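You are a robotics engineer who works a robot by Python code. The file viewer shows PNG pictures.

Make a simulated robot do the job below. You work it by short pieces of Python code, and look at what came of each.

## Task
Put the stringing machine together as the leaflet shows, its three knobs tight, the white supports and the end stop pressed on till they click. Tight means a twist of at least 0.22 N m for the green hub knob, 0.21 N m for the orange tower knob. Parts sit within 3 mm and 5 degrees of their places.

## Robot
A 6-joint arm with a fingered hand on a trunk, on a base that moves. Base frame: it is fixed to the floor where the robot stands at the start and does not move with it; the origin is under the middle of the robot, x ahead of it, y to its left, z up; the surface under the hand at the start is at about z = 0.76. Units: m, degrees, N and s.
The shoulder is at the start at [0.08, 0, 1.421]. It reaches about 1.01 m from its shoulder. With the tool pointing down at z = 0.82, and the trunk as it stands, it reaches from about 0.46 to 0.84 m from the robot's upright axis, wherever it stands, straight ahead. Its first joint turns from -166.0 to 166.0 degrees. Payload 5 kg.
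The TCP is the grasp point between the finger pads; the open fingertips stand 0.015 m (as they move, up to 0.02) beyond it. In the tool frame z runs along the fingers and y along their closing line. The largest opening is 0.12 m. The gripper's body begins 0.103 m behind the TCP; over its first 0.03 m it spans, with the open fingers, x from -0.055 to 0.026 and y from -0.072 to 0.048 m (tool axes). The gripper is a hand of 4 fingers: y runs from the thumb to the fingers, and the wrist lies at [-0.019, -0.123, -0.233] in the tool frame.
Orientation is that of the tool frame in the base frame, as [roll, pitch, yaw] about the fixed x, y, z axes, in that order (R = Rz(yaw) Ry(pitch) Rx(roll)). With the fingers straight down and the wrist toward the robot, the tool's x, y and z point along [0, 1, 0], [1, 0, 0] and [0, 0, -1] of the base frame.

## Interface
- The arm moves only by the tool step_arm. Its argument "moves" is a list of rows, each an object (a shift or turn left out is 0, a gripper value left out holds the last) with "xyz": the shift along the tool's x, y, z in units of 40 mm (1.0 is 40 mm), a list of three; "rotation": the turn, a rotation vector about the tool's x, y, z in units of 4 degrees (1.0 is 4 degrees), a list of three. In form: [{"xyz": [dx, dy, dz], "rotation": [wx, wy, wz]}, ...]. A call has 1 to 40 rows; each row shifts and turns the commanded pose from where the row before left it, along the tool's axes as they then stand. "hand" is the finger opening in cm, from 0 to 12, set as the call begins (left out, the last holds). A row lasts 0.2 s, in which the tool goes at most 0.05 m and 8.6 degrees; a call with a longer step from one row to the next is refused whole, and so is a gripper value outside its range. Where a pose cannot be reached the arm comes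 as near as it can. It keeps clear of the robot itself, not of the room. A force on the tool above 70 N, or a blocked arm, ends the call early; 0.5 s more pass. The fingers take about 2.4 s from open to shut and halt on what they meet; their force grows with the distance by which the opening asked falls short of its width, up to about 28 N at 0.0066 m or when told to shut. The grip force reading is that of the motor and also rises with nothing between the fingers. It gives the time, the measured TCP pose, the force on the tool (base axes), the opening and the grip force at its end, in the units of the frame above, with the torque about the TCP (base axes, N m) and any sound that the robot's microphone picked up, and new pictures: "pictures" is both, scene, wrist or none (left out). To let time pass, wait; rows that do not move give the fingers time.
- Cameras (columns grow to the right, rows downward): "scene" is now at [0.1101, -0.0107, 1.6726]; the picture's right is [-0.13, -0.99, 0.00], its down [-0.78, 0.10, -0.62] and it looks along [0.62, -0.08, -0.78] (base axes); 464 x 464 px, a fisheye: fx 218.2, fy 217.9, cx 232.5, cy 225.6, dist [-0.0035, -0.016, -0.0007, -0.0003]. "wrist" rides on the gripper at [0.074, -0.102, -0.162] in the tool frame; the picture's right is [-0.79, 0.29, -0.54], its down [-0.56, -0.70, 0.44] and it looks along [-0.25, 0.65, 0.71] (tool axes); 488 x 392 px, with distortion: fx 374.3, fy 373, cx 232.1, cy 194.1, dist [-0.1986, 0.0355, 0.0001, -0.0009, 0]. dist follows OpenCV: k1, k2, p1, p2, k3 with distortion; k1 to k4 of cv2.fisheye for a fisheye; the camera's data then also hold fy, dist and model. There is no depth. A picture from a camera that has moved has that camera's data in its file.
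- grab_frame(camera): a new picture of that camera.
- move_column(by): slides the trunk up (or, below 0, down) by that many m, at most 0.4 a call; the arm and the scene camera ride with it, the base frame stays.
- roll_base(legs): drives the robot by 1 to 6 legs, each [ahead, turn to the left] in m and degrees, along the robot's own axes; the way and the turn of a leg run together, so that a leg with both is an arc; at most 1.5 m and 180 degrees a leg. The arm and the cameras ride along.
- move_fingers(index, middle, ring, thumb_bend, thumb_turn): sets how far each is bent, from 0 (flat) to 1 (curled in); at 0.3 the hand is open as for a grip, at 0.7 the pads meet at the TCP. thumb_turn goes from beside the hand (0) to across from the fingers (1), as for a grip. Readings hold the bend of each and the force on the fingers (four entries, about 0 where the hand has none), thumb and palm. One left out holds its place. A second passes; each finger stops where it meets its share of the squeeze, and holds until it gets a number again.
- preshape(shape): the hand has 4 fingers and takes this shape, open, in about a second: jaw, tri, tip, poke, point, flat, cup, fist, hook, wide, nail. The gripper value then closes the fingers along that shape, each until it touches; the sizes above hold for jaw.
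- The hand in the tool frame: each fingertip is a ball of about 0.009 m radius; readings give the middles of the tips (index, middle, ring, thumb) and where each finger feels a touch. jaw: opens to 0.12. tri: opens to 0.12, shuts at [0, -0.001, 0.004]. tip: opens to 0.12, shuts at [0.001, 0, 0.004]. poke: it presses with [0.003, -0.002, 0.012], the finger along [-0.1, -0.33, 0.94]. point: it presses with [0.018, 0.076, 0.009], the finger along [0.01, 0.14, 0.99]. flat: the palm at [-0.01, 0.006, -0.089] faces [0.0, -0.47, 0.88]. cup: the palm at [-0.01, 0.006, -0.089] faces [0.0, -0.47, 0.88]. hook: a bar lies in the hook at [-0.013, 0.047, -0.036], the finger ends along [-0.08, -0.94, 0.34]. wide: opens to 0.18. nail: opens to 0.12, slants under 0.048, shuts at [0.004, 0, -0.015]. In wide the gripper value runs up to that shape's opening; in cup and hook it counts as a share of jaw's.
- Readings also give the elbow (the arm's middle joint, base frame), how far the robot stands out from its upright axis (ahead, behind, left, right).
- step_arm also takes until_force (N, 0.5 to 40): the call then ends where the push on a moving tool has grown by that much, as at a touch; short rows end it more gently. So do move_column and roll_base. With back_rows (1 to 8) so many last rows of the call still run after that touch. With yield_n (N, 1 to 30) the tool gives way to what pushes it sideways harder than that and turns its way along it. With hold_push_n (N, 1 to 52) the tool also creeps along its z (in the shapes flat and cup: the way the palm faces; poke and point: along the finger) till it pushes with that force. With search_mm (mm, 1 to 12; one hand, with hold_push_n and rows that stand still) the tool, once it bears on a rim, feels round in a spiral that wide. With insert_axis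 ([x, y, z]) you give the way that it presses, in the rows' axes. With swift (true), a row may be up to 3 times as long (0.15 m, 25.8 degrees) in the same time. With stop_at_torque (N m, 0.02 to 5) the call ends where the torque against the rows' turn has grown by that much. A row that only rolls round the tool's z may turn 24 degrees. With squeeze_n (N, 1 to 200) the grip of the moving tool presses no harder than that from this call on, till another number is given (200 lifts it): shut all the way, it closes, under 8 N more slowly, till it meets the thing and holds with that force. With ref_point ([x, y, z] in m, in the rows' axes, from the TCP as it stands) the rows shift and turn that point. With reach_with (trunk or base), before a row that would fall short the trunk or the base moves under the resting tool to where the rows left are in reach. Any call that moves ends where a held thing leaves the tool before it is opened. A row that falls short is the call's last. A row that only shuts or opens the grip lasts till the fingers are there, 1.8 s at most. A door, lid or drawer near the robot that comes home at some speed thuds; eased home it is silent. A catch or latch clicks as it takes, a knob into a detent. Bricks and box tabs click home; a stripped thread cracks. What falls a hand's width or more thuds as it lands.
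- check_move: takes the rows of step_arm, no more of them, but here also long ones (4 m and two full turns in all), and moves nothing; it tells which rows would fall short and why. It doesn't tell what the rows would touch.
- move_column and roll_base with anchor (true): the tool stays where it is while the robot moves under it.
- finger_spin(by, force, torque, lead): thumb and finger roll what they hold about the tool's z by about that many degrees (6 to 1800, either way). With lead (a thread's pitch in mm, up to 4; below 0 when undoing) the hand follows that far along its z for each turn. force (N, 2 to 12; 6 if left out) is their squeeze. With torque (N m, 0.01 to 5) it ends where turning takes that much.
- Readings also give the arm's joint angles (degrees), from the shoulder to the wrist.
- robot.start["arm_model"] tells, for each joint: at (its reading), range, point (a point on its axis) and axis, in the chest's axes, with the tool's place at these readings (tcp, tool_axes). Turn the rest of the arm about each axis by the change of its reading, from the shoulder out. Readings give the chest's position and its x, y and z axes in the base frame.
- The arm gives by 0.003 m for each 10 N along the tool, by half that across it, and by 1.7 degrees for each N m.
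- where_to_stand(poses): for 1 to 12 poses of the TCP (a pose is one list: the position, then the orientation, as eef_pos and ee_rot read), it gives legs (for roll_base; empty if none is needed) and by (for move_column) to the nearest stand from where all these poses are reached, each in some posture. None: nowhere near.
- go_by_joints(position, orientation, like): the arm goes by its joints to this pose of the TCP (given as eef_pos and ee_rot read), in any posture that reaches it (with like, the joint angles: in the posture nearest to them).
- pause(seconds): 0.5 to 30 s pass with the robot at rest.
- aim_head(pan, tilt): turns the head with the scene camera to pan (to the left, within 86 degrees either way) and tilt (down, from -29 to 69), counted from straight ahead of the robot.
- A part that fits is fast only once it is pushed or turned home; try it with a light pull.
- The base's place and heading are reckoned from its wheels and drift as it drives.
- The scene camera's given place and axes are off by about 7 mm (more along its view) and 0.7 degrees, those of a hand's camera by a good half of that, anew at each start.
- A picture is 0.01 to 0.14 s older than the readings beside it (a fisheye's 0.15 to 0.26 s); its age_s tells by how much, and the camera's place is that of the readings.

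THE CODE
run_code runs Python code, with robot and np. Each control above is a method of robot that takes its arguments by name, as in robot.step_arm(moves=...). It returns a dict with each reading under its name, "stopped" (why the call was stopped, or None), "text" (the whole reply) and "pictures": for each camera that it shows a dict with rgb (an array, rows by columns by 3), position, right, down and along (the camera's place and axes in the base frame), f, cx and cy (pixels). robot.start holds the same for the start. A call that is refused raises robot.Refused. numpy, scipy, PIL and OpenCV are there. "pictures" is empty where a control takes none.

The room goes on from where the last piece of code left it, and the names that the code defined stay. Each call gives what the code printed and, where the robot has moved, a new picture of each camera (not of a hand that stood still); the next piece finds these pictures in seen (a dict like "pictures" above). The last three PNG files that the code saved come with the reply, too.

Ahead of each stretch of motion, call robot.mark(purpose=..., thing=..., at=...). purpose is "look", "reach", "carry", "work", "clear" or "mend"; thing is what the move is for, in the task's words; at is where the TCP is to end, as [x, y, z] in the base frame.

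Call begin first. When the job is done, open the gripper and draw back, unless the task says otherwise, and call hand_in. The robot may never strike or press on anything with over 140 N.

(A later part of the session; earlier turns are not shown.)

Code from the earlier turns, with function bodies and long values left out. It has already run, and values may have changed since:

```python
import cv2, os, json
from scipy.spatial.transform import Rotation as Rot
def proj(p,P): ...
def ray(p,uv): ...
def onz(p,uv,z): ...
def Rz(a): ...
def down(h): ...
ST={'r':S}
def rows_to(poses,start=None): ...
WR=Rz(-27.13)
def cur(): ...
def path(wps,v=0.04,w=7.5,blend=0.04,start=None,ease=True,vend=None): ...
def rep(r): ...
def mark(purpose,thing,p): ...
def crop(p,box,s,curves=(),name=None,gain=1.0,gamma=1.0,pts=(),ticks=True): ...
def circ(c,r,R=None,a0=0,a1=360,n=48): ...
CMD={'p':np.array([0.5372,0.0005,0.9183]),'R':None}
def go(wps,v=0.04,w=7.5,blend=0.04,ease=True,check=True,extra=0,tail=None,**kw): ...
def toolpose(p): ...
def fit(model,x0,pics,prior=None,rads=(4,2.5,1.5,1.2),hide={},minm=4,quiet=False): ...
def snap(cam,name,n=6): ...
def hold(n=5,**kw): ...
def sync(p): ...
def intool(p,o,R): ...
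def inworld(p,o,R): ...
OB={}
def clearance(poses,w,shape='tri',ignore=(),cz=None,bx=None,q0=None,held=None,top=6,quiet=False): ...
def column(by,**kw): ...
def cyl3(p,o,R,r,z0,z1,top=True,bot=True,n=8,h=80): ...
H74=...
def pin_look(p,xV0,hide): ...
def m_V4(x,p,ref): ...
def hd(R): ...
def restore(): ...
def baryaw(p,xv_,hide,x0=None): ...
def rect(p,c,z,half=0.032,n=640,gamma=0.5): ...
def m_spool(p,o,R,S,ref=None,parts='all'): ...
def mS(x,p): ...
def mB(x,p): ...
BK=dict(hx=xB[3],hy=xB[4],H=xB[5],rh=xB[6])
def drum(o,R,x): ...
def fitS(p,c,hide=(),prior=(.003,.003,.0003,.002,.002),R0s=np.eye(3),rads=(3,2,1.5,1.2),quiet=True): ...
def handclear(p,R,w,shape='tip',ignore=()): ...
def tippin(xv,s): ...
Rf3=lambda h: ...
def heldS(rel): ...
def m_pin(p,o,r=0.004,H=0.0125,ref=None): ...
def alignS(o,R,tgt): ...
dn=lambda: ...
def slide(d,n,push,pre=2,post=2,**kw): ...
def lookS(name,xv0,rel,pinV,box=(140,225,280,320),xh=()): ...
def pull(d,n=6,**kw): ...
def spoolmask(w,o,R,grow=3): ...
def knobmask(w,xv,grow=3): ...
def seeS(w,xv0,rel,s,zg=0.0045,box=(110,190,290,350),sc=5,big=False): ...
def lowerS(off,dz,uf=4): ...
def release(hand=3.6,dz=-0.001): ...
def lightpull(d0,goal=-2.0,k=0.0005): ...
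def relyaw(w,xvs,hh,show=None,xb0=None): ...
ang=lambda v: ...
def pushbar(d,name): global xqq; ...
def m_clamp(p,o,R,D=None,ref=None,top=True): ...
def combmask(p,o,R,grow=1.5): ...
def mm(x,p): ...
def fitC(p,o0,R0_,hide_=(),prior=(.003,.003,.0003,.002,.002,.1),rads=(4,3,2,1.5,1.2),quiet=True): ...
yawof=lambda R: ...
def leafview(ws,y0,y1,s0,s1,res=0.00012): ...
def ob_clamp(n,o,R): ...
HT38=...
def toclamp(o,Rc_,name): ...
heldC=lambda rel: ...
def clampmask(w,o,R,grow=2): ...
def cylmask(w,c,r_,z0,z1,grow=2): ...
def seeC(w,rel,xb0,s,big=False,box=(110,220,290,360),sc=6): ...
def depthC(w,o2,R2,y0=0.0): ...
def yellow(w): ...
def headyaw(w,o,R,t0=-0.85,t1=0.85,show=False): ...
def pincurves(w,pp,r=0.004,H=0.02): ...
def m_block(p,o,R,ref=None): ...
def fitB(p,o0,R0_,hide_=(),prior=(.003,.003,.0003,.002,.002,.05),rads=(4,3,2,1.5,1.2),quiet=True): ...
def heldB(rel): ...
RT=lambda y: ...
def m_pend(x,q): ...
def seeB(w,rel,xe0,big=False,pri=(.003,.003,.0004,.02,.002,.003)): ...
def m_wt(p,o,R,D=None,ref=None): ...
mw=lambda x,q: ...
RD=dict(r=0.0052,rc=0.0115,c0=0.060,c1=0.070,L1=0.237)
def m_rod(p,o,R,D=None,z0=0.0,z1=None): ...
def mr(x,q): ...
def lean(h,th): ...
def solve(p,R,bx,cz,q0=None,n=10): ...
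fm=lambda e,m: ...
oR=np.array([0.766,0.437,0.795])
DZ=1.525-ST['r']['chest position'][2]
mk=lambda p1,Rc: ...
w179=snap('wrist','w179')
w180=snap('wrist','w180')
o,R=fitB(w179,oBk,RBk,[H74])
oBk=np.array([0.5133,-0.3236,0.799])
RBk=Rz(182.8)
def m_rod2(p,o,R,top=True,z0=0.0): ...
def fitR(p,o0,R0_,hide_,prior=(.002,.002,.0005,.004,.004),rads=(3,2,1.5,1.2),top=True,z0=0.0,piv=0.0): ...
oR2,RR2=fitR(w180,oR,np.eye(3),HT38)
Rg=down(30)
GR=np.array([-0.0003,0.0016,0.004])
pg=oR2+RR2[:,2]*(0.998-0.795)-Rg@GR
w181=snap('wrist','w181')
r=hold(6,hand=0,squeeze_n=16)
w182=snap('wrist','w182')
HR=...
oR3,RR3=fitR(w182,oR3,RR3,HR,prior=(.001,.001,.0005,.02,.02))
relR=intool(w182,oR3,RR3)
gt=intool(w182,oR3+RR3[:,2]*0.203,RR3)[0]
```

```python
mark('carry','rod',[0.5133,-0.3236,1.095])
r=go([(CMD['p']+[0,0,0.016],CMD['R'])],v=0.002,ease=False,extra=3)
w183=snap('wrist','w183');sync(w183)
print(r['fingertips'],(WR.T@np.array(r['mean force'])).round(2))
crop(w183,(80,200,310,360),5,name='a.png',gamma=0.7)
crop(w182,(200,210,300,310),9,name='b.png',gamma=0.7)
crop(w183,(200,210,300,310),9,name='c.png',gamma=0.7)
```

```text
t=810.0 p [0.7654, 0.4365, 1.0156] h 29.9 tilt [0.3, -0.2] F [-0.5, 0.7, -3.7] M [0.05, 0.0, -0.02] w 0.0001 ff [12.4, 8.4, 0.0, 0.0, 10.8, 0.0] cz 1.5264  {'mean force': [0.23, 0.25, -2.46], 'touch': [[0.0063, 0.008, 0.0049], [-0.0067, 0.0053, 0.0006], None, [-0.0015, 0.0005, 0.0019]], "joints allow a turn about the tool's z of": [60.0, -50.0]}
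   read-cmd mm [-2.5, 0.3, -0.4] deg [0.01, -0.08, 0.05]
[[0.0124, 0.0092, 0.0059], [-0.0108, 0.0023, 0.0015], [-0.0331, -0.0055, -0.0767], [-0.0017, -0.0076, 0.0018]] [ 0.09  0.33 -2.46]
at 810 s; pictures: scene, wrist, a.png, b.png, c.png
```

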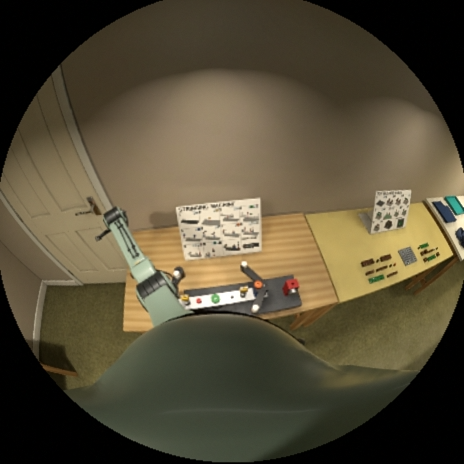

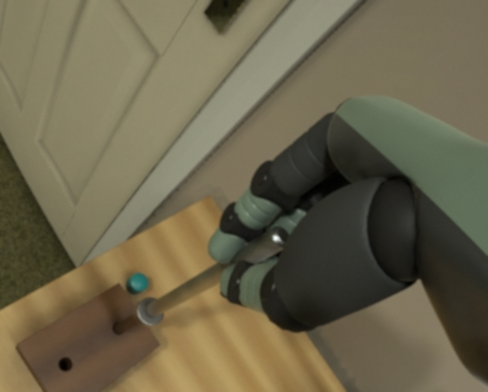

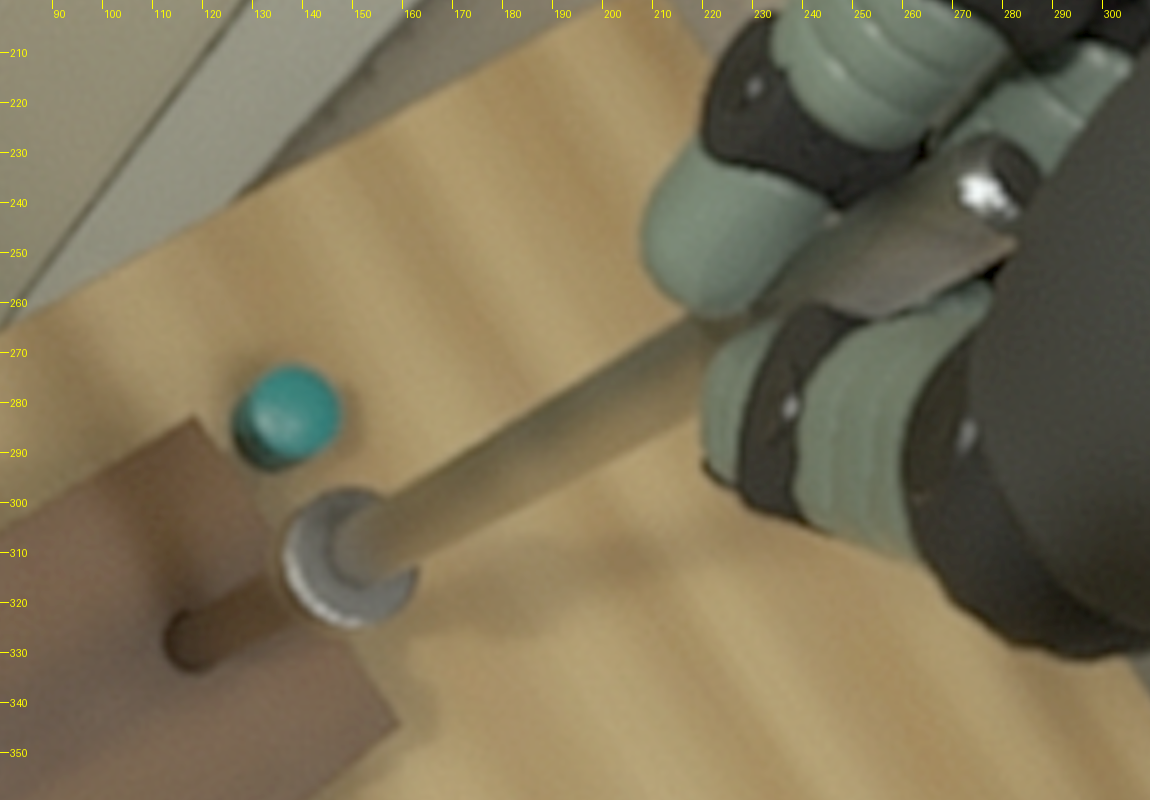

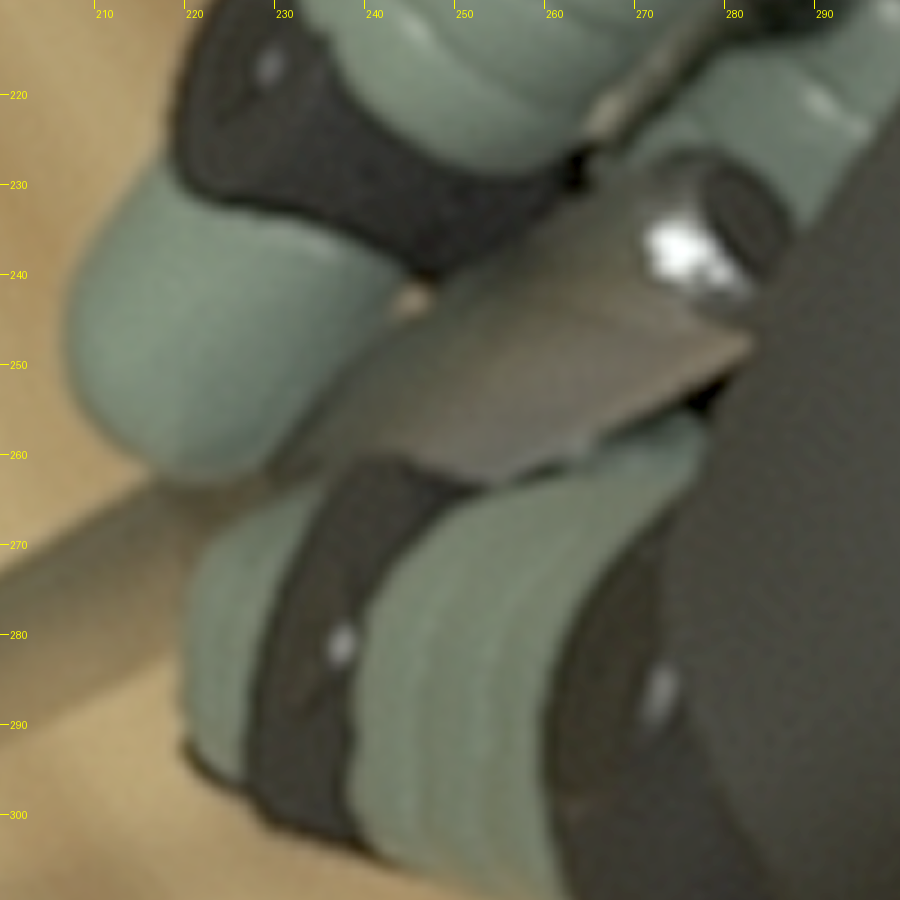

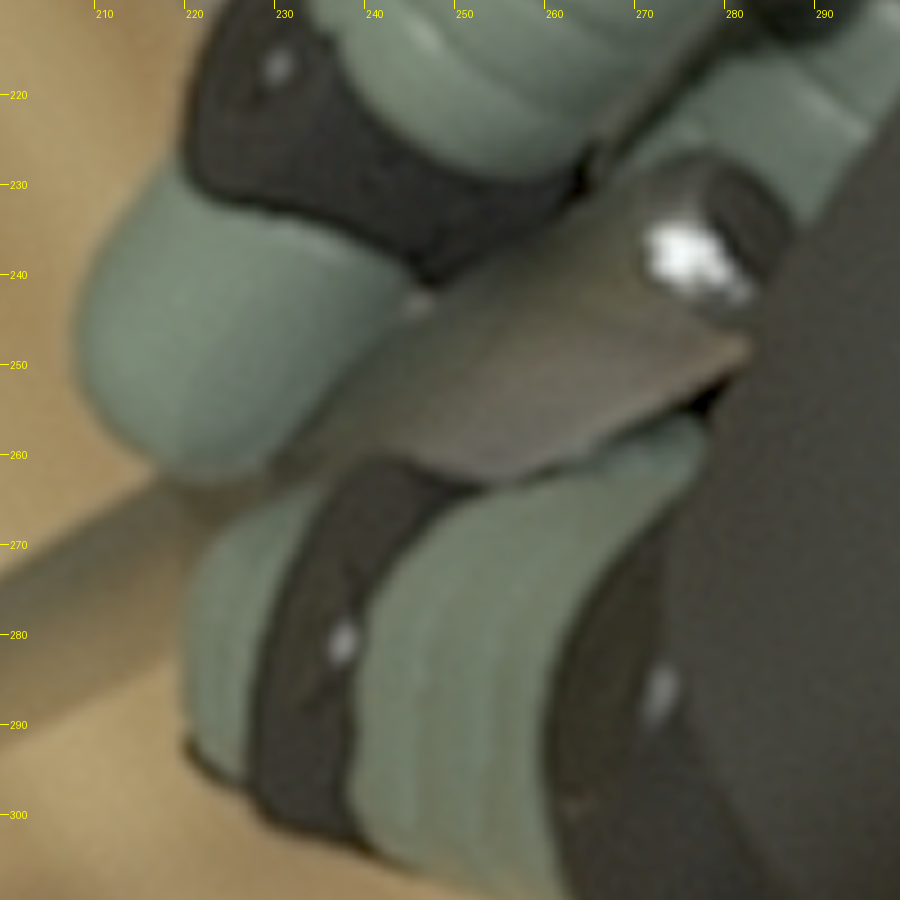

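```python
del OB['rod'],OB['collar']
heldR=(np.array([[0.0005,0.0055,z] for z in np.linspace(-0.034,0.235,28)]),np.full(28,0.012))
Rp=down(-35);tgp=oBk+[0,0,0.0897+0.015+0.2405]-Rp@np.array([0.0005,0.0055,0])
p0=CMD['p'].copy()
wps=[(p0+[0,0,0.06],CMD['R']),(np.array([0.745,0.30,1.095]),down(22)),(np.array([0.715,0.0,1.10]),down(0)),(np.array([0.67,-0.24,1.14]),down(-22)),(tgp,Rp)]
ps=path(wps,0.034,7.5,0.022,start=(CMD['p'],CMD['R']));print(len(ps),[p[0].round(3).tolist() for p in ps[:4]])
_,e,b=clearance(ps[2:],0.005,'tri',held=heldR)
c=robot.check_move(moves=rows_to(ps+[(tgp-[0,0,0.055],Rp)],(CMD['p'],CMD['R'])));print(c['text'])
if min(v[0] for v in b.values())>0.005 and e<5e-4 and c['text'].startswith('every'):
    r=go(wps,0.034,7.5,0.022,extra=2)
    w184=snap('wrist','w184');sync(w184)
    o1,R1=inworld(w184,*relR)
    crop(w184,(60,220,300,392),5,curves=m_rod2(w184,o1,R1,z0=-0.03)+m_block(w184,oBk,RBk),name='a.png',gamma=0.7)
```

```text
30 [[0.766, 0.436, 1.03], [0.766, 0.435, 1.062], [0.763, 0.416, 1.078], [0.758, 0.384, 1.083]]
ik err 0.0000 elbow x 0.17 q [46.0, 12.0, 129.0, 7.0, -104.0, -7.0] min margin 11 step 7 | block-HELD 8mm@26, drum-HELD 25mm@27, holder-HELD 36mm@0, weight-HELD 47mm@7, VRw-1-HELD 56mm@17, leaflet-HELD 62mm@7
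every row is in reach
fingertips at the last pose, as now bent (base frame): [[0.627, -0.204, 1.088], [0.602, -0.209, 1.091], [0.581, -0.212, 1.17], [0.607, -0.196, 1.091]]
t=816.6 p [0.5139, -0.3233, 1.1488] h -34.5 tilt [-0.1, 0.2] F [-0.0, -0.6, -2.5] M [0.04, -0.04, -0.03] w 0.0001 ff [11.6, 8.7, 0.1, 0.1, 10.3, 0.1] cz 1.5266  {'mean force': [-0.43, -0.37, -2.78], 'touch': [[0.0051, 0.0078, 0.0047], [-0.0064, 0.0048, 0.0003], None, [-0.0024, 0.0008, 0.0028]], "joints allow a turn about the tool's z of": [50.0, -40.0]}
   read-cmd mm [5.4, -2.5, 4.6] deg [-0.11, 0.2, 0.47]
at 817 s; pictures: scene, wrist, a.png
```

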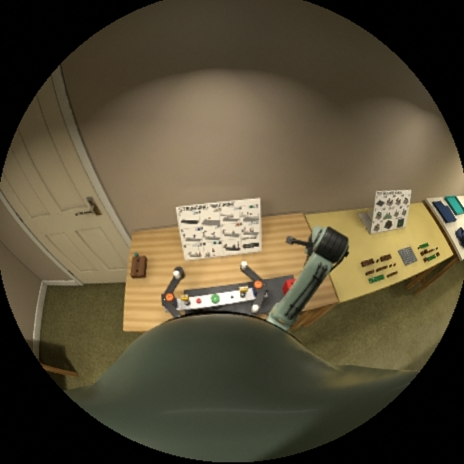

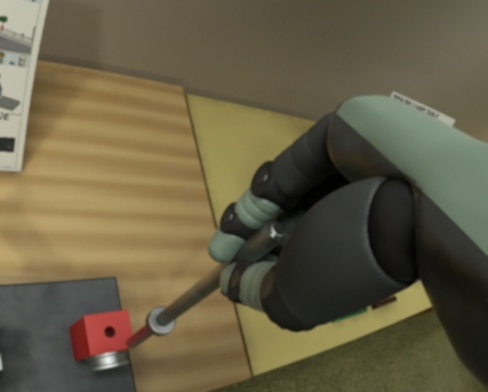

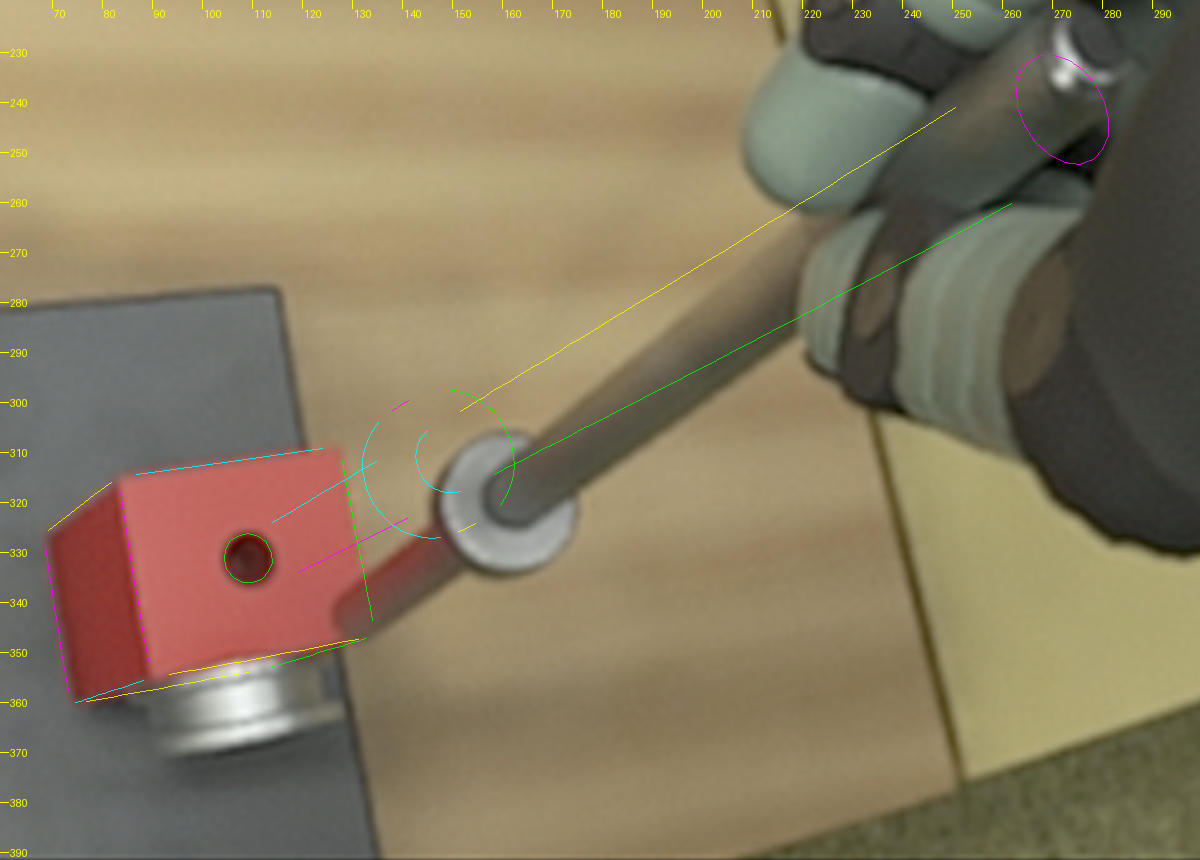

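```python
HR=[[(216,392),(216,290),(219,275),(226,264),(208,255),(205,235),(236,185),(270,135),(335,100),(360,92),(395,97),(488,145),(488,392)]]
def m_rod3(p,g,R,L0,LC):
    """g: grip point on the axis; LC: from there down to the collar's top; L0: down to the foot"""
    o=g-R[:,2]*LC;r,rc=RD['r'],RD['rc']
    return cyl3(p,o,R,r,0,LC-0.005,top=False,bot=False,n=30)+[circ(o,rc,R,n=40)]+cyl3(p,o,R,r,LC-L0+0.002,-0.03,top=False,bot=True,n=16,h=70)
def tiltR(x): return Rot.from_rotvec([x[0],x[1],0]).as_matrix()
def fitR3(w,g0,ax0,L0,LC,pri=(.0005,.0005,.0005,.02,.02,.004,.0005),rads=(3,2,1.5,1.2),hide_=()):
    r0=np.cross([0,0,1.],ax0);r0=r0/np.linalg.norm(r0)*np.arcsin(np.linalg.norm(r0)) if np.linalg.norm(r0)>1e-9 else r0
    x=fit(lambda x,q:m_rod3(q,x[:3],tiltR(x[3:5]),x[5],x[6]),[*g0,r0[0],r0[1],L0,LC],[w],prior=pri,hide={w['name']:HR+list(hide_)},rads=rads,minm=1.5,quiet=False)
    return x
GRt=np.array([-0.0003,0.0060,0.003]);LC=0.1325
g0=inworld(w184,GRt,np.eye(3))[0]
def onsphere(w,uv,c,L):
    v=ray(w,uv);b=np.dot(v,w['position']-c);t=-b+np.sqrt(b*b-(np.sum((w['position']-c)**2)-L*L));return w['position']+t*v
cc=onsphere(w184,(161.2,320.3),g0,LC);ax0=(g0-cc)/LC;print(ax0)
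v=ray(w184,(131,342.5));A=np.c_[v,ax0];t=np.linalg.lstsq(A,g0-w184['position'],rcond=None)[0];print('foot at',t[1])
x=fitR3(w184,g0,ax0,t[1],LC)
R=tiltR(x[3:5]);foot=x[:3]-R[:,2]*x[5];print('axis',R[:,2],np.degrees(np.arccos(R[2,2])),'foot',foot,'grip in tool',intool(w184,x[:3],R)[0]*1e3)
ob,Rb=fitB(w184,oBk,RBk,HR+[[(122,335),(150,315),(160,335),(130,352)]],prior=(.003,.003,.0005,.002,.002,.03));hole=ob+Rb[:,2]*BK['H'];print('hole',hole)
crop(w184,(60,220,300,392),5,curves=m_rod3(w184,x[:3],R,x[5],x[6])+m_block(w184,ob,Rb),name='a.png',gamma=0.7)
w184b=snap('wrist','w184b');xb_=fitR3(w184b,x[:3],R[:,2],x[5],x[6]);print(toolpose(w184)[0],toolpose(w184b)[0])
```

```text
[0.09131603 0.04593229 0.99476209]
foot at 0.22741386914135606
fit [0.5175, -0.3261, 1.1436, -0.0528, 0.0926, 0.2335, 0.1332] sd(e-3) [0.22, 0.4, 0.47, 3.44, 1.84, 1.61, 0.47] n 142 med px 0.17
axis [0.09238258 0.05265846 0.9943302 ] 6.104174168394326 foot [ 0.49597206 -0.33835713  0.91140065] grip in tool [0.06757945 6.74687224 3.85416909]
hole [ 0.51326623 -0.32385184  0.88843154]
fit [0.518, -0.3263, 1.1428, -0.0589, 0.0902, 0.2368, 0.1339] sd(e-3) [0.22, 0.4, 0.47, 3.37, 1.81, 1.64, 0.46] n 140 med px 0.14
[ 0.51197085 -0.32227092  1.1474588 ] [ 0.51258463 -0.32249502  1.14808506]
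at 817 s; pictures: a.png
```

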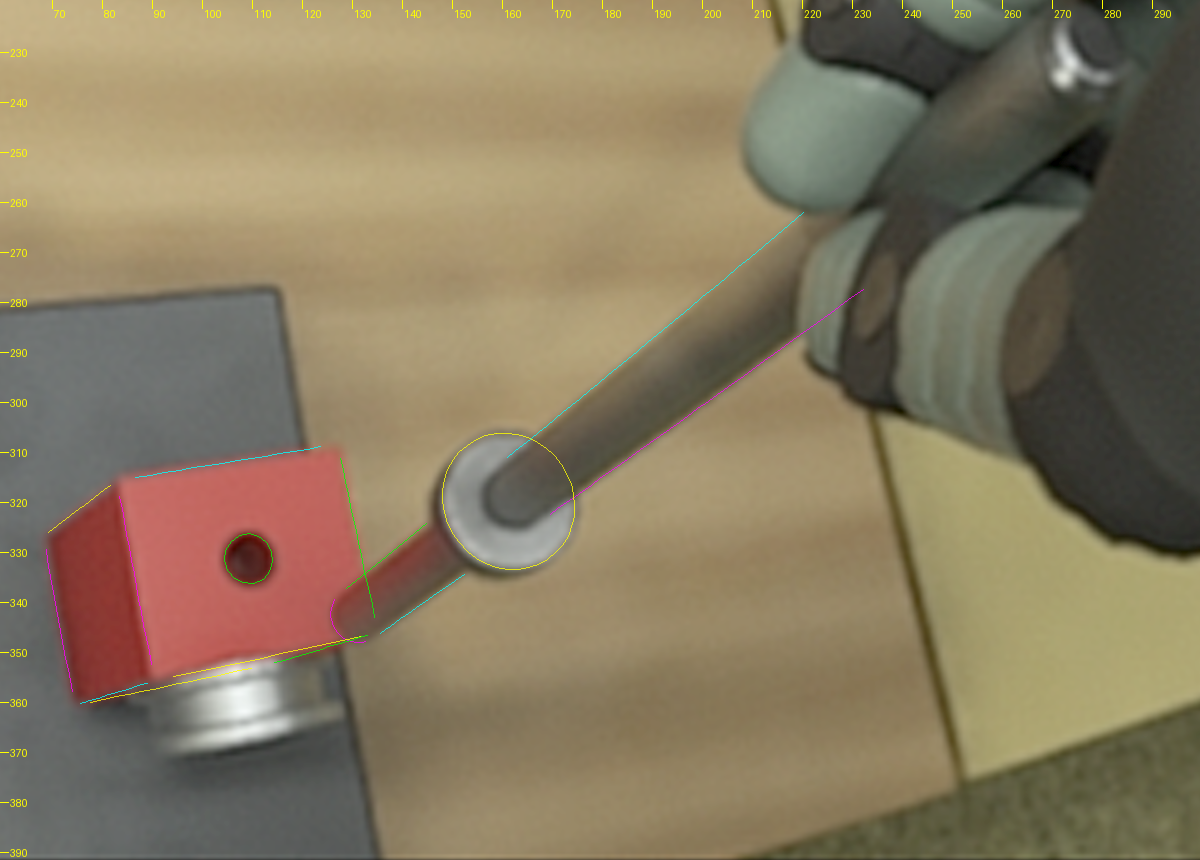

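```python
L0=0.231
x=fitR3(w184,g0,R[:,2],L0,LC,pri=(.0005,.0005,.0005,.02,.02,.001,.0005));R=tiltR(x[3:5]);foot=x[:3]-R[:,2]*x[5];print(foot,R[:,2])
sync(w184)
tg=alignS(foot,R,hole+[0,0,0.011])
relF=intool(w184,foot,R);relG=intool(w184,x[:3],R)
r=go([tg],v=0.01,w=2.0,extra=3)
def seeR(name,relG,L0):
    w=snap('wrist',name);g1,R1=inworld(w,*relG)
    x=fitR3(w,g1,R1[:,2],L0,LC,pri=(.0005,.0005,.0005,.03,.03,.001,.0005),rads=(5,3,2,1.5,1.2));R=tiltR(x[3:5]);foot=x[:3]-R[:,2]*x[5]
    X=np.vstack([circ(x[:3]-R[:,2]*z,r_,R,n=12) for z,r_ in ((L0,0.0075),(LC,0.0075))]);uv=proj(w,X);m=[cv2.convexHull(uv.astype(np.float32))[:,0].tolist(),proj(w,circ(x[:3]-R[:,2]*LC,0.015,R,n=16)).tolist()]
    ob,Rb=fitB(w,oBk,RBk,HR+m,prior=(.003,.003,.0003,.002,.002,.03));hole=ob+Rb[:,2]*BK['H']
    print('hole',hole.round(4),'foot-hole',((foot-hole)*1e3).round(1),'axis',R[:,2].round(3),'grip in tool',(intool(w,x[:3],R)[0]*1e3).round(1))
    uv=proj(w,hole[None])[0];crop(w,(uv[0]-40,uv[1]-50,uv[0]+70,uv[1]+35),9,curves=m_rod3(w,x[:3],R,x[5],x[6])+m_block(w,ob,Rb),name='a.png',gamma=0.7)
    crop(w,(uv[0]-40,uv[1]-50,uv[0]+70,uv[1]+35),9,name='b.png',gamma=0.7)
    return w,x,R,foot,hole
w185,x,R,foot,hole=seeR('w185',relG,L0)
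```

```text
fit [0.5177, -0.3263, 1.1437, -0.0498, 0.0941, 0.2319, 0.1329] sd(e-3) [0.19, 0.35, 0.46, 2.33, 1.3, 0.87, 0.42] n 142 med px 0.17
[ 0.49589655 -0.33780283  0.91310751] [0.09387586 0.04966329 0.99434445]
t=818.7 p [0.5082, -0.3193, 1.1339] h -34.8 tilt [2.5, -5.1] F [0.4, -0.2, -2.6] M [0.01, 0.0, 0.01] w 0.0001 ff [11.6, 9.0, 0.1, 0.0, 10.5, 0.1] cz 1.5266  {'mean force': [-0.06, 0.1, -1.98], 'touch': [[0.0061, 0.0085, 0.0056], [-0.0058, 0.0051, 0.0014], None, [-0.0019, 0.0006, 0.0013]], "joints allow a turn about the tool's z of": [60.0, -60.0]}
   read-cmd mm [0.9, 0.7, -0.8] deg [-0.27, 0.08, 0.04]
fit [0.5142, -0.3241, 1.1306, -0.0087, 0.0198, 0.232, 0.1329] sd(e-3) [0.2, 0.35, 0.46, 2.33, 1.39, 0.87, 0.41] n 140 med px 0.19
hole [ 0.5137 -0.3229  0.8886] foot-hole [-4.1 -3.2 10. ] axis [0.02  0.009 1.   ] grip in tool [-0.5  7.7  4.4]
at 819 s; pictures: scene, wrist, a.png, b.png
```

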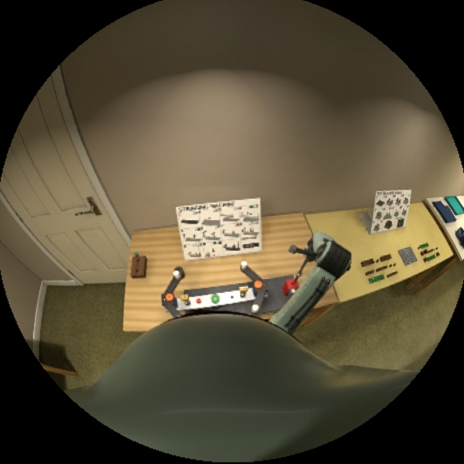

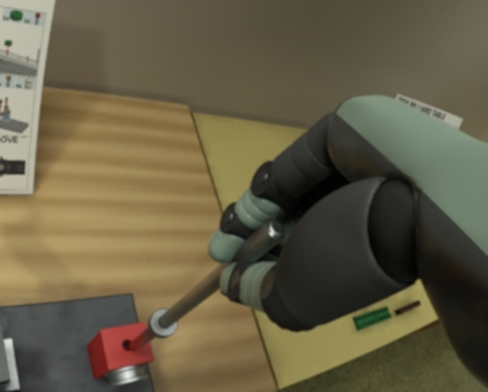

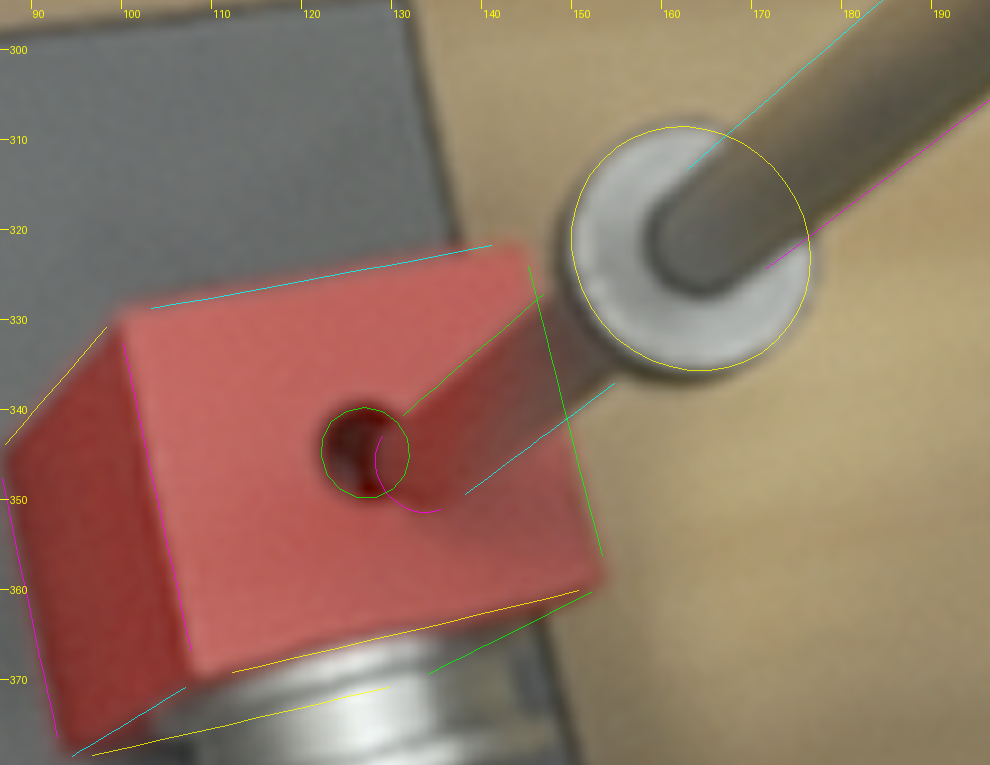

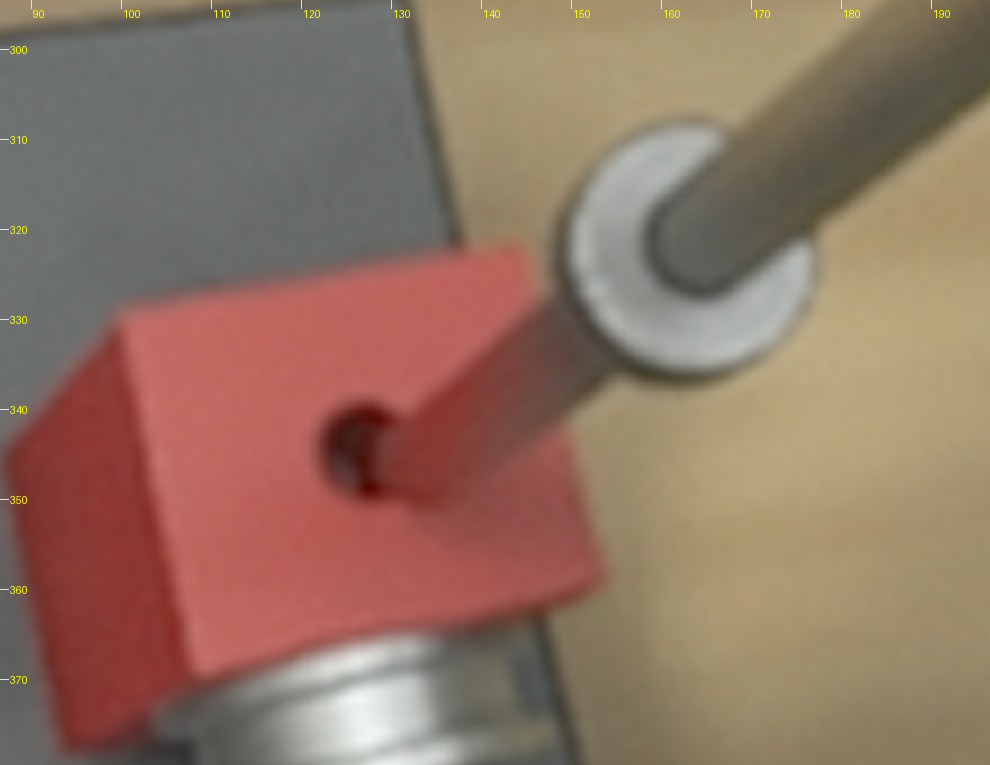

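```python
sync(w185);GRt=np.array([0.0,0.0065,0.0035])
relG=(GRt,intool(w185,x[:3],R)[1])
tg=alignS(foot,R,hole+[0.0005,0.0003,0.005])
r=go([tg],v=0.005,w=1.0,extra=3)
w186,x,R,foot,hole=seeR('w186',relG,L0)
```

```text
t=820.9 p [0.5071, -0.3181, 1.1295] h -35.2 tilt [3.0, -6.4] F [-0.3, 0.8, -2.3] M [0.01, 0.02, 0.02] w 0.0001 ff [11.7, 9.1, 0.1, 0.0, 10.4, 0.1] cz 1.5266  {'mean force': [-0.07, 0.12, -2.61], 'touch': [[0.0059, 0.0077, 0.0045], [-0.006, 0.0056, 0.0011], None, [-0.0024, 0.0019, 0.0018]], "joints allow a turn about the tool's z of": [60.0, -60.0]}
   read-cmd mm [-0.6, -0.0, -0.1] deg [-0.11, -0.04, -0.37]
fit [0.5134, -0.3231, 1.1262, 0.0096, 0.0067, 0.2329, 0.1323] sd(e-3) [0.2, 0.35, 0.46, 2.34, 1.38, 0.87, 0.41] n 141 med px 0.21
hole [ 0.5137 -0.323   0.8886] foot-hole [-1.8  2.2  4.7] axis [ 0.007 -0.01   1.   ] grip in tool [-0.6  7.8  3.8]
at 821 s; pictures: scene, wrist, a.png, b.png
```

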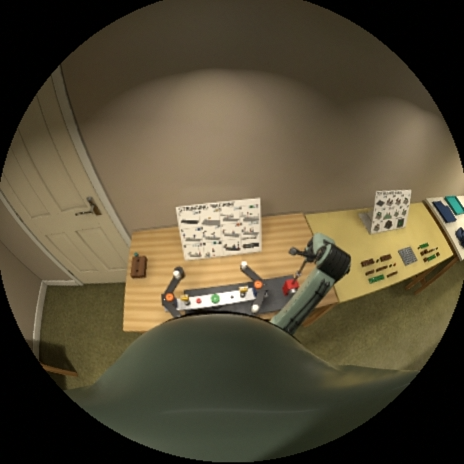

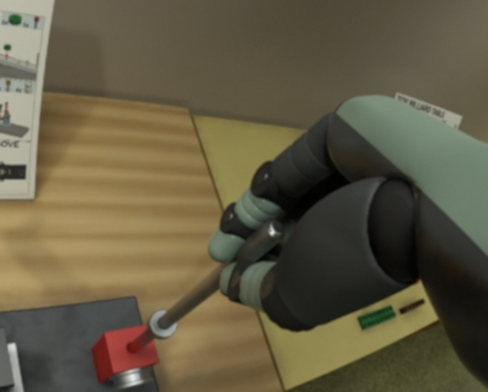

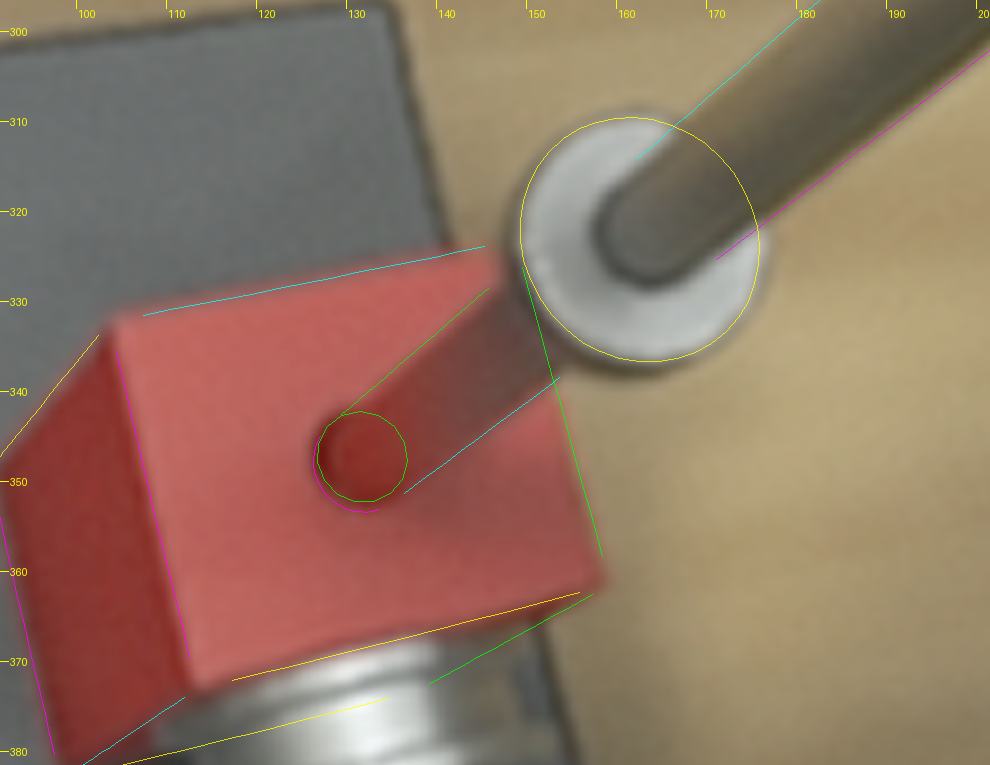

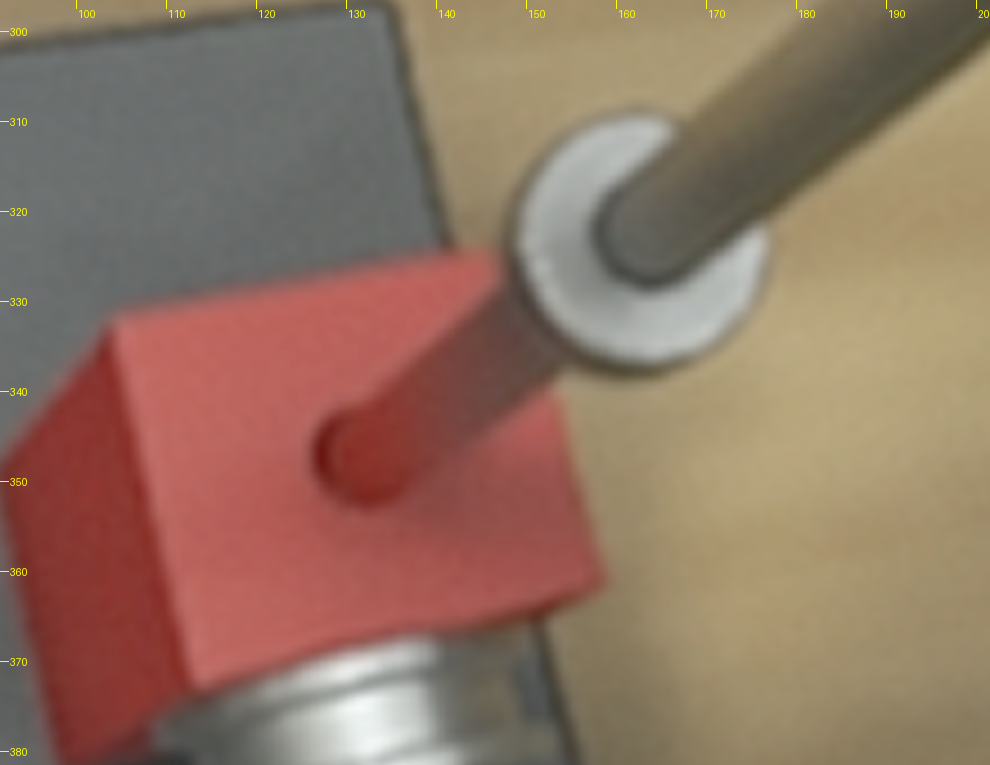

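```python
ft=onz(w186,(133.3,346.8),hole[2]+0.0055);off=ft-hole;print(off*1e3)
sync(w186)
p0=CMD['p']-[off[0]-0.0003,off[1]-0.0002,0]
r=go([(p0+[0,0,-0.001],CMD['R']),(p0+[0,0,-0.042],CMD['R'])],v=0.003,blend=0.001,ease=False,until_force=2.5)
w187=snap('wrist','w187')
uv=proj(w187,hole[None])[0];crop(w187,(uv[0]-40,uv[1]-50,uv[0]+70,uv[1]+35),9,name='b.png',gamma=0.7)
```

```text
[-0.60055959 -0.03830933  5.5       ]
t=822.2 p [0.509, -0.3191, 1.1226] h -35.2 tilt [3.0, -6.4] F [0.1, -0.8, -1.5] M [0.0, -0.01, -0.01] w 0.0001 ff [11.8, 9.2, 0.0, 0.0, 10.7, 0.0] cz 1.5265 STOP:stopped in row 4: the force on the tool changed by as much as was asked; the commanded pose now lies on the row's line, as far along as the tool got {'touch': [[0.0061, 0.0082, 0.0051], [-0.0066, 0.0053, 0.0009], None, [-0.0021, 0.0005, 0.0023]], "joints allow a turn about the tool's z of": [60.0, -60.0], 'stopped in row 4': "the force on the tool changed by as much as was asked; the commanded pose now lies on the row's line, as far along as the tool got"}
at 822 s; pictures: scene, wrist, b.png
```

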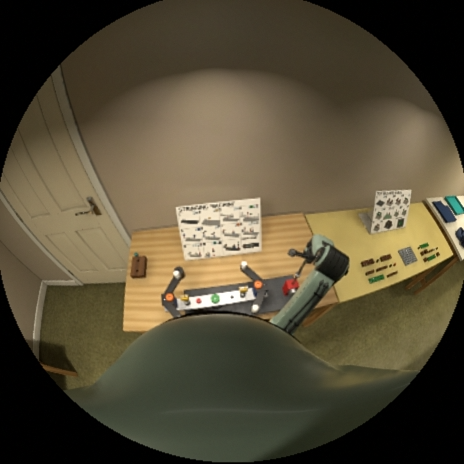

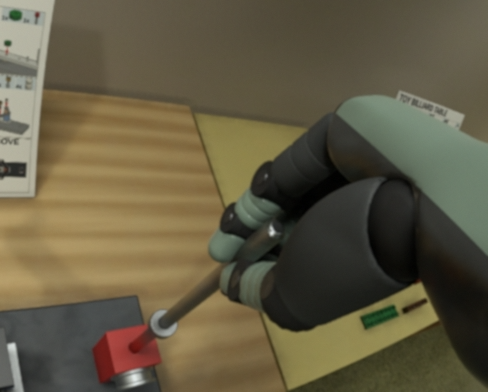

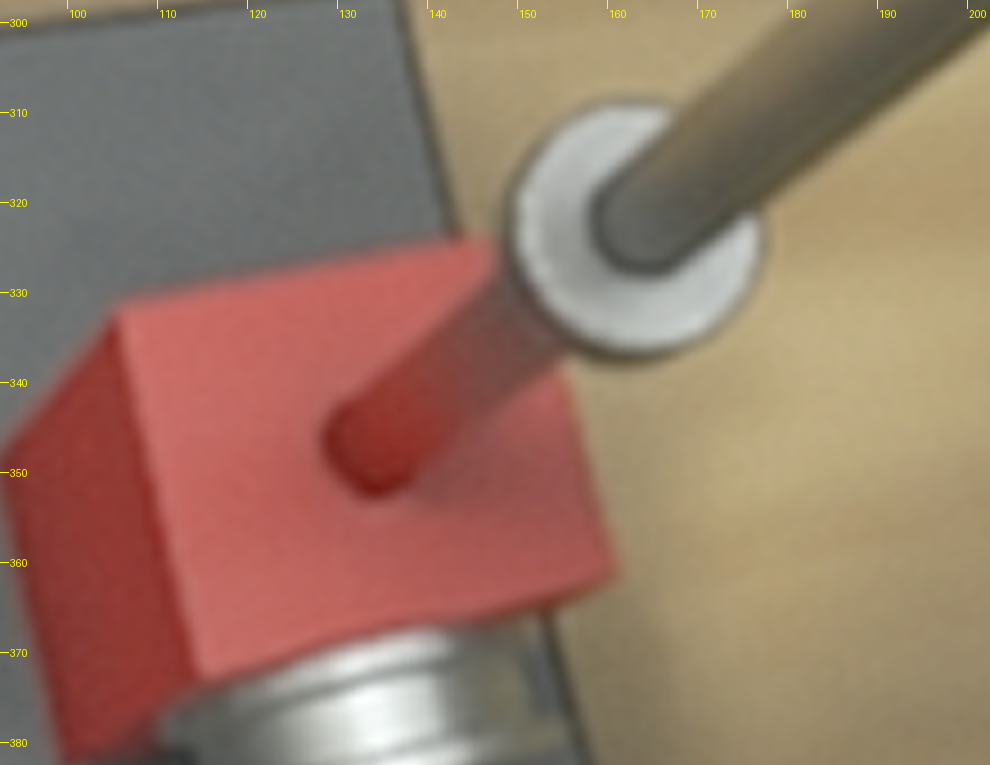

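```python
a=onz(w187,(134,347),hole[2]);b=onz(w187,(134.3,348),hole[2]);d=(b-a)/np.linalg.norm(b-a);print(d)
r=slide(d*0.0015,5,2.5,pre=0,post=5)
w188=snap('wrist','w188')
uv=proj(w188,hole[None])[0];crop(w188,(uv[0]-40,uv[1]-50,uv[0]+70,uv[1]+35),9,name='b.png',gamma=0.7)
```

```text
[-0.99477034 -0.10213704  0.        ]
t=824.6 p [0.5073, -0.3188, 1.1134] h -35.2 tilt [3.0, -6.4] F [0.0, -0.1, -1.8] M [0.01, 0.02, -0.01] w 0.0001 ff [11.9, 9.0, 0.0, 0.0, 10.9, 0.1] cz 1.5266  {'mean force': [-0.06, -0.12, -2.7], 'touch': [[0.006, 0.0086, 0.0054], [-0.0055, 0.0048, 0.0007], None, [-0.0016, 0.0006, 0.0016]], "joints allow a turn about the tool's z of": [70.0, -60.0]}
at 825 s; pictures: scene, wrist, b.png
```

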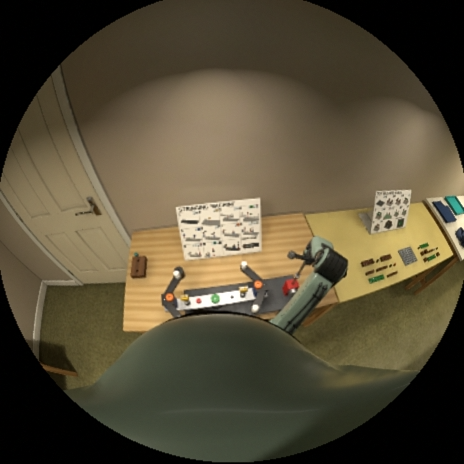

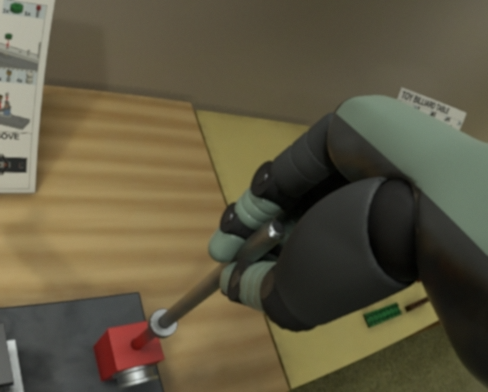

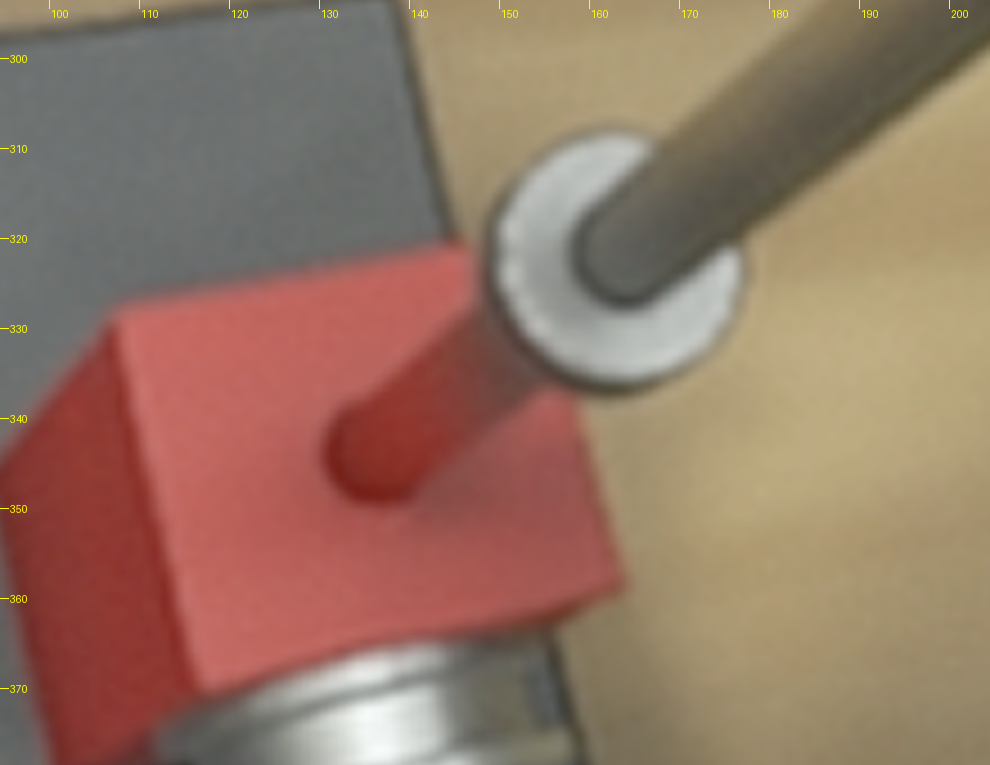

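```python
r=go([(CMD['p']+[0,0,-0.03],CMD['R'])],v=0.004,ease=False,until_force=5)
w189=snap('wrist','w189')
uv=proj(w189,hole[None])[0];crop(w189,(uv[0]-40,uv[1]-50,uv[0]+70,uv[1]+35),9,name='b.png',gamma=0.7)
```

```text
t=826.7 p [0.5069, -0.3203, 1.0937] h -35.3 tilt [2.9, -6.3] F [-0.5, -1.5, -0.9] M [0.02, 0.0, 0.0] w 0.0001 ff [12.1, 9.3, 0.0, 0.0, 11.0, 0.0] cz 1.5265 STOP:stopped in row 8: the force on the tool changed by as much as was asked; the commanded pose now lies on the row's line, as far along as the tool got {'touch': [[0.0054, 0.0083, 0.0049], [-0.0065, 0.006, 0.001], None, [-0.0022, 0.0011, 0.0026]], "joints allow a turn about the tool's z of": [70.0, -70.0], 'stopped in row 8': "the force on the tool changed by as much as was asked; the commanded pose now lies on the row's line, as far along as the tool got"}
at 827 s; pictures: scene, wrist, b.png
```

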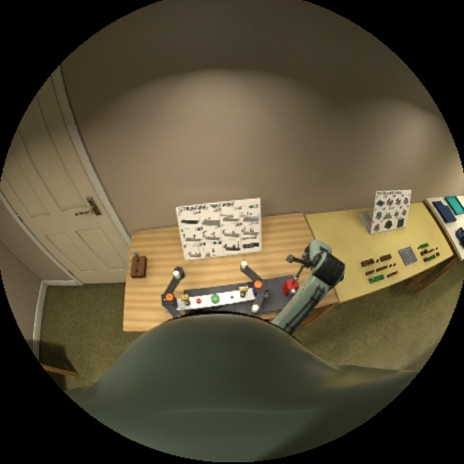

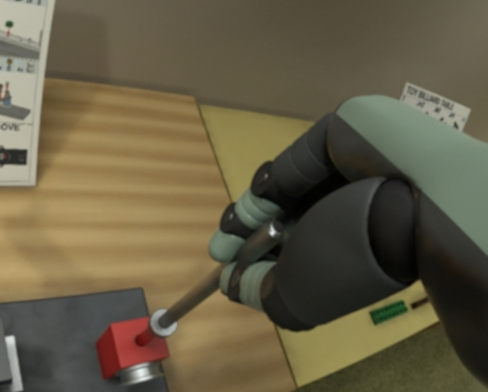

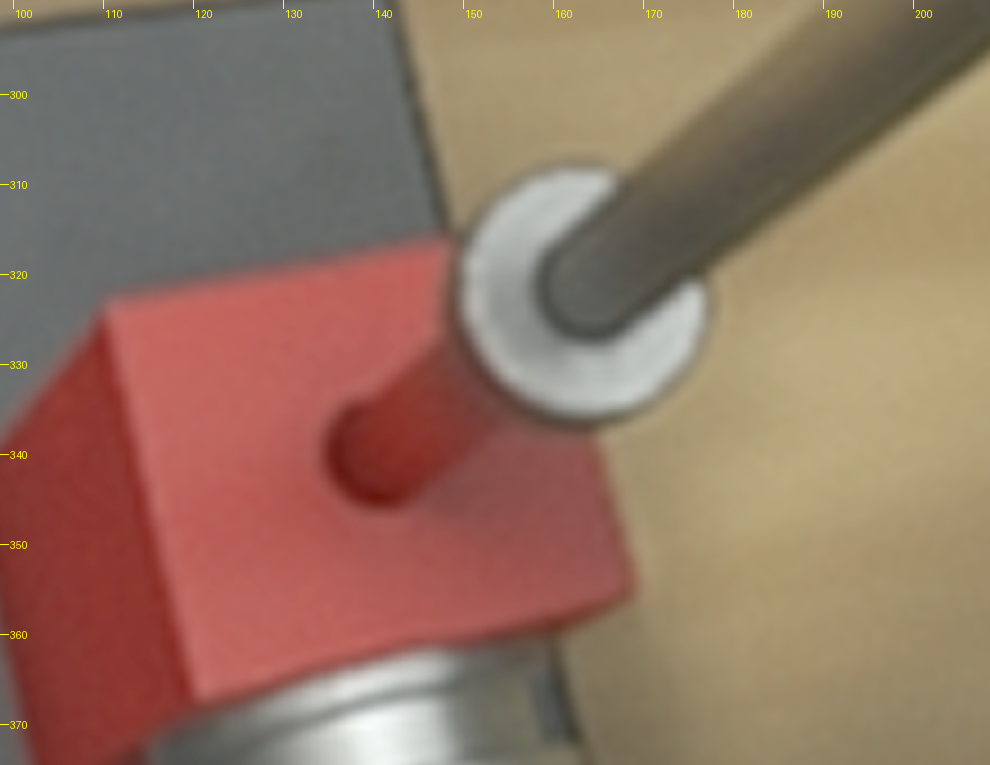

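```python
print(ST['r']['bend'],ST['r']['fingertips'])
mark('clear','rod',cur()[0]+[0,0,0.06])
r=rep(robot.move_fingers(index=0.55,thumb_bend=0.57));print(r['bend'],r['fingertips'])
w190=snap('wrist','w190')
crop(w190,(90,190,320,380),5,name='b.png',gamma=0.7)
```

```text
[0.68, 0.72, 1.0, 0.71, 1.0] [[0.0124, 0.0103, 0.0062], [-0.0108, 0.0023, 0.0015], [-0.0331, -0.0055, -0.0767], [-0.0022, -0.0059, 0.0024]]
t=827.9 p [0.5069, -0.3203, 1.094] h -35.3 tilt [2.9, -6.3] F [-0.7, -0.6, -0.2] M [0.03, 0.03, 0.0] w 0.0402 ff [0.0, 0.0, 0.1, 0.1, 0.1, 0.1] cz 1.5266  {'mean force': [0.11, -0.09, -0.54]}
[0.59, 0.72, 1.0, 0.58, 1.0] [[0.012, 0.0236, 0.0064], [-0.0112, 0.0017, 0.0014], [-0.0331, -0.0055, -0.0767], [-0.0032, -0.0288, 0.0033]]
at 828 s; pictures: scene, wrist, b.png
```

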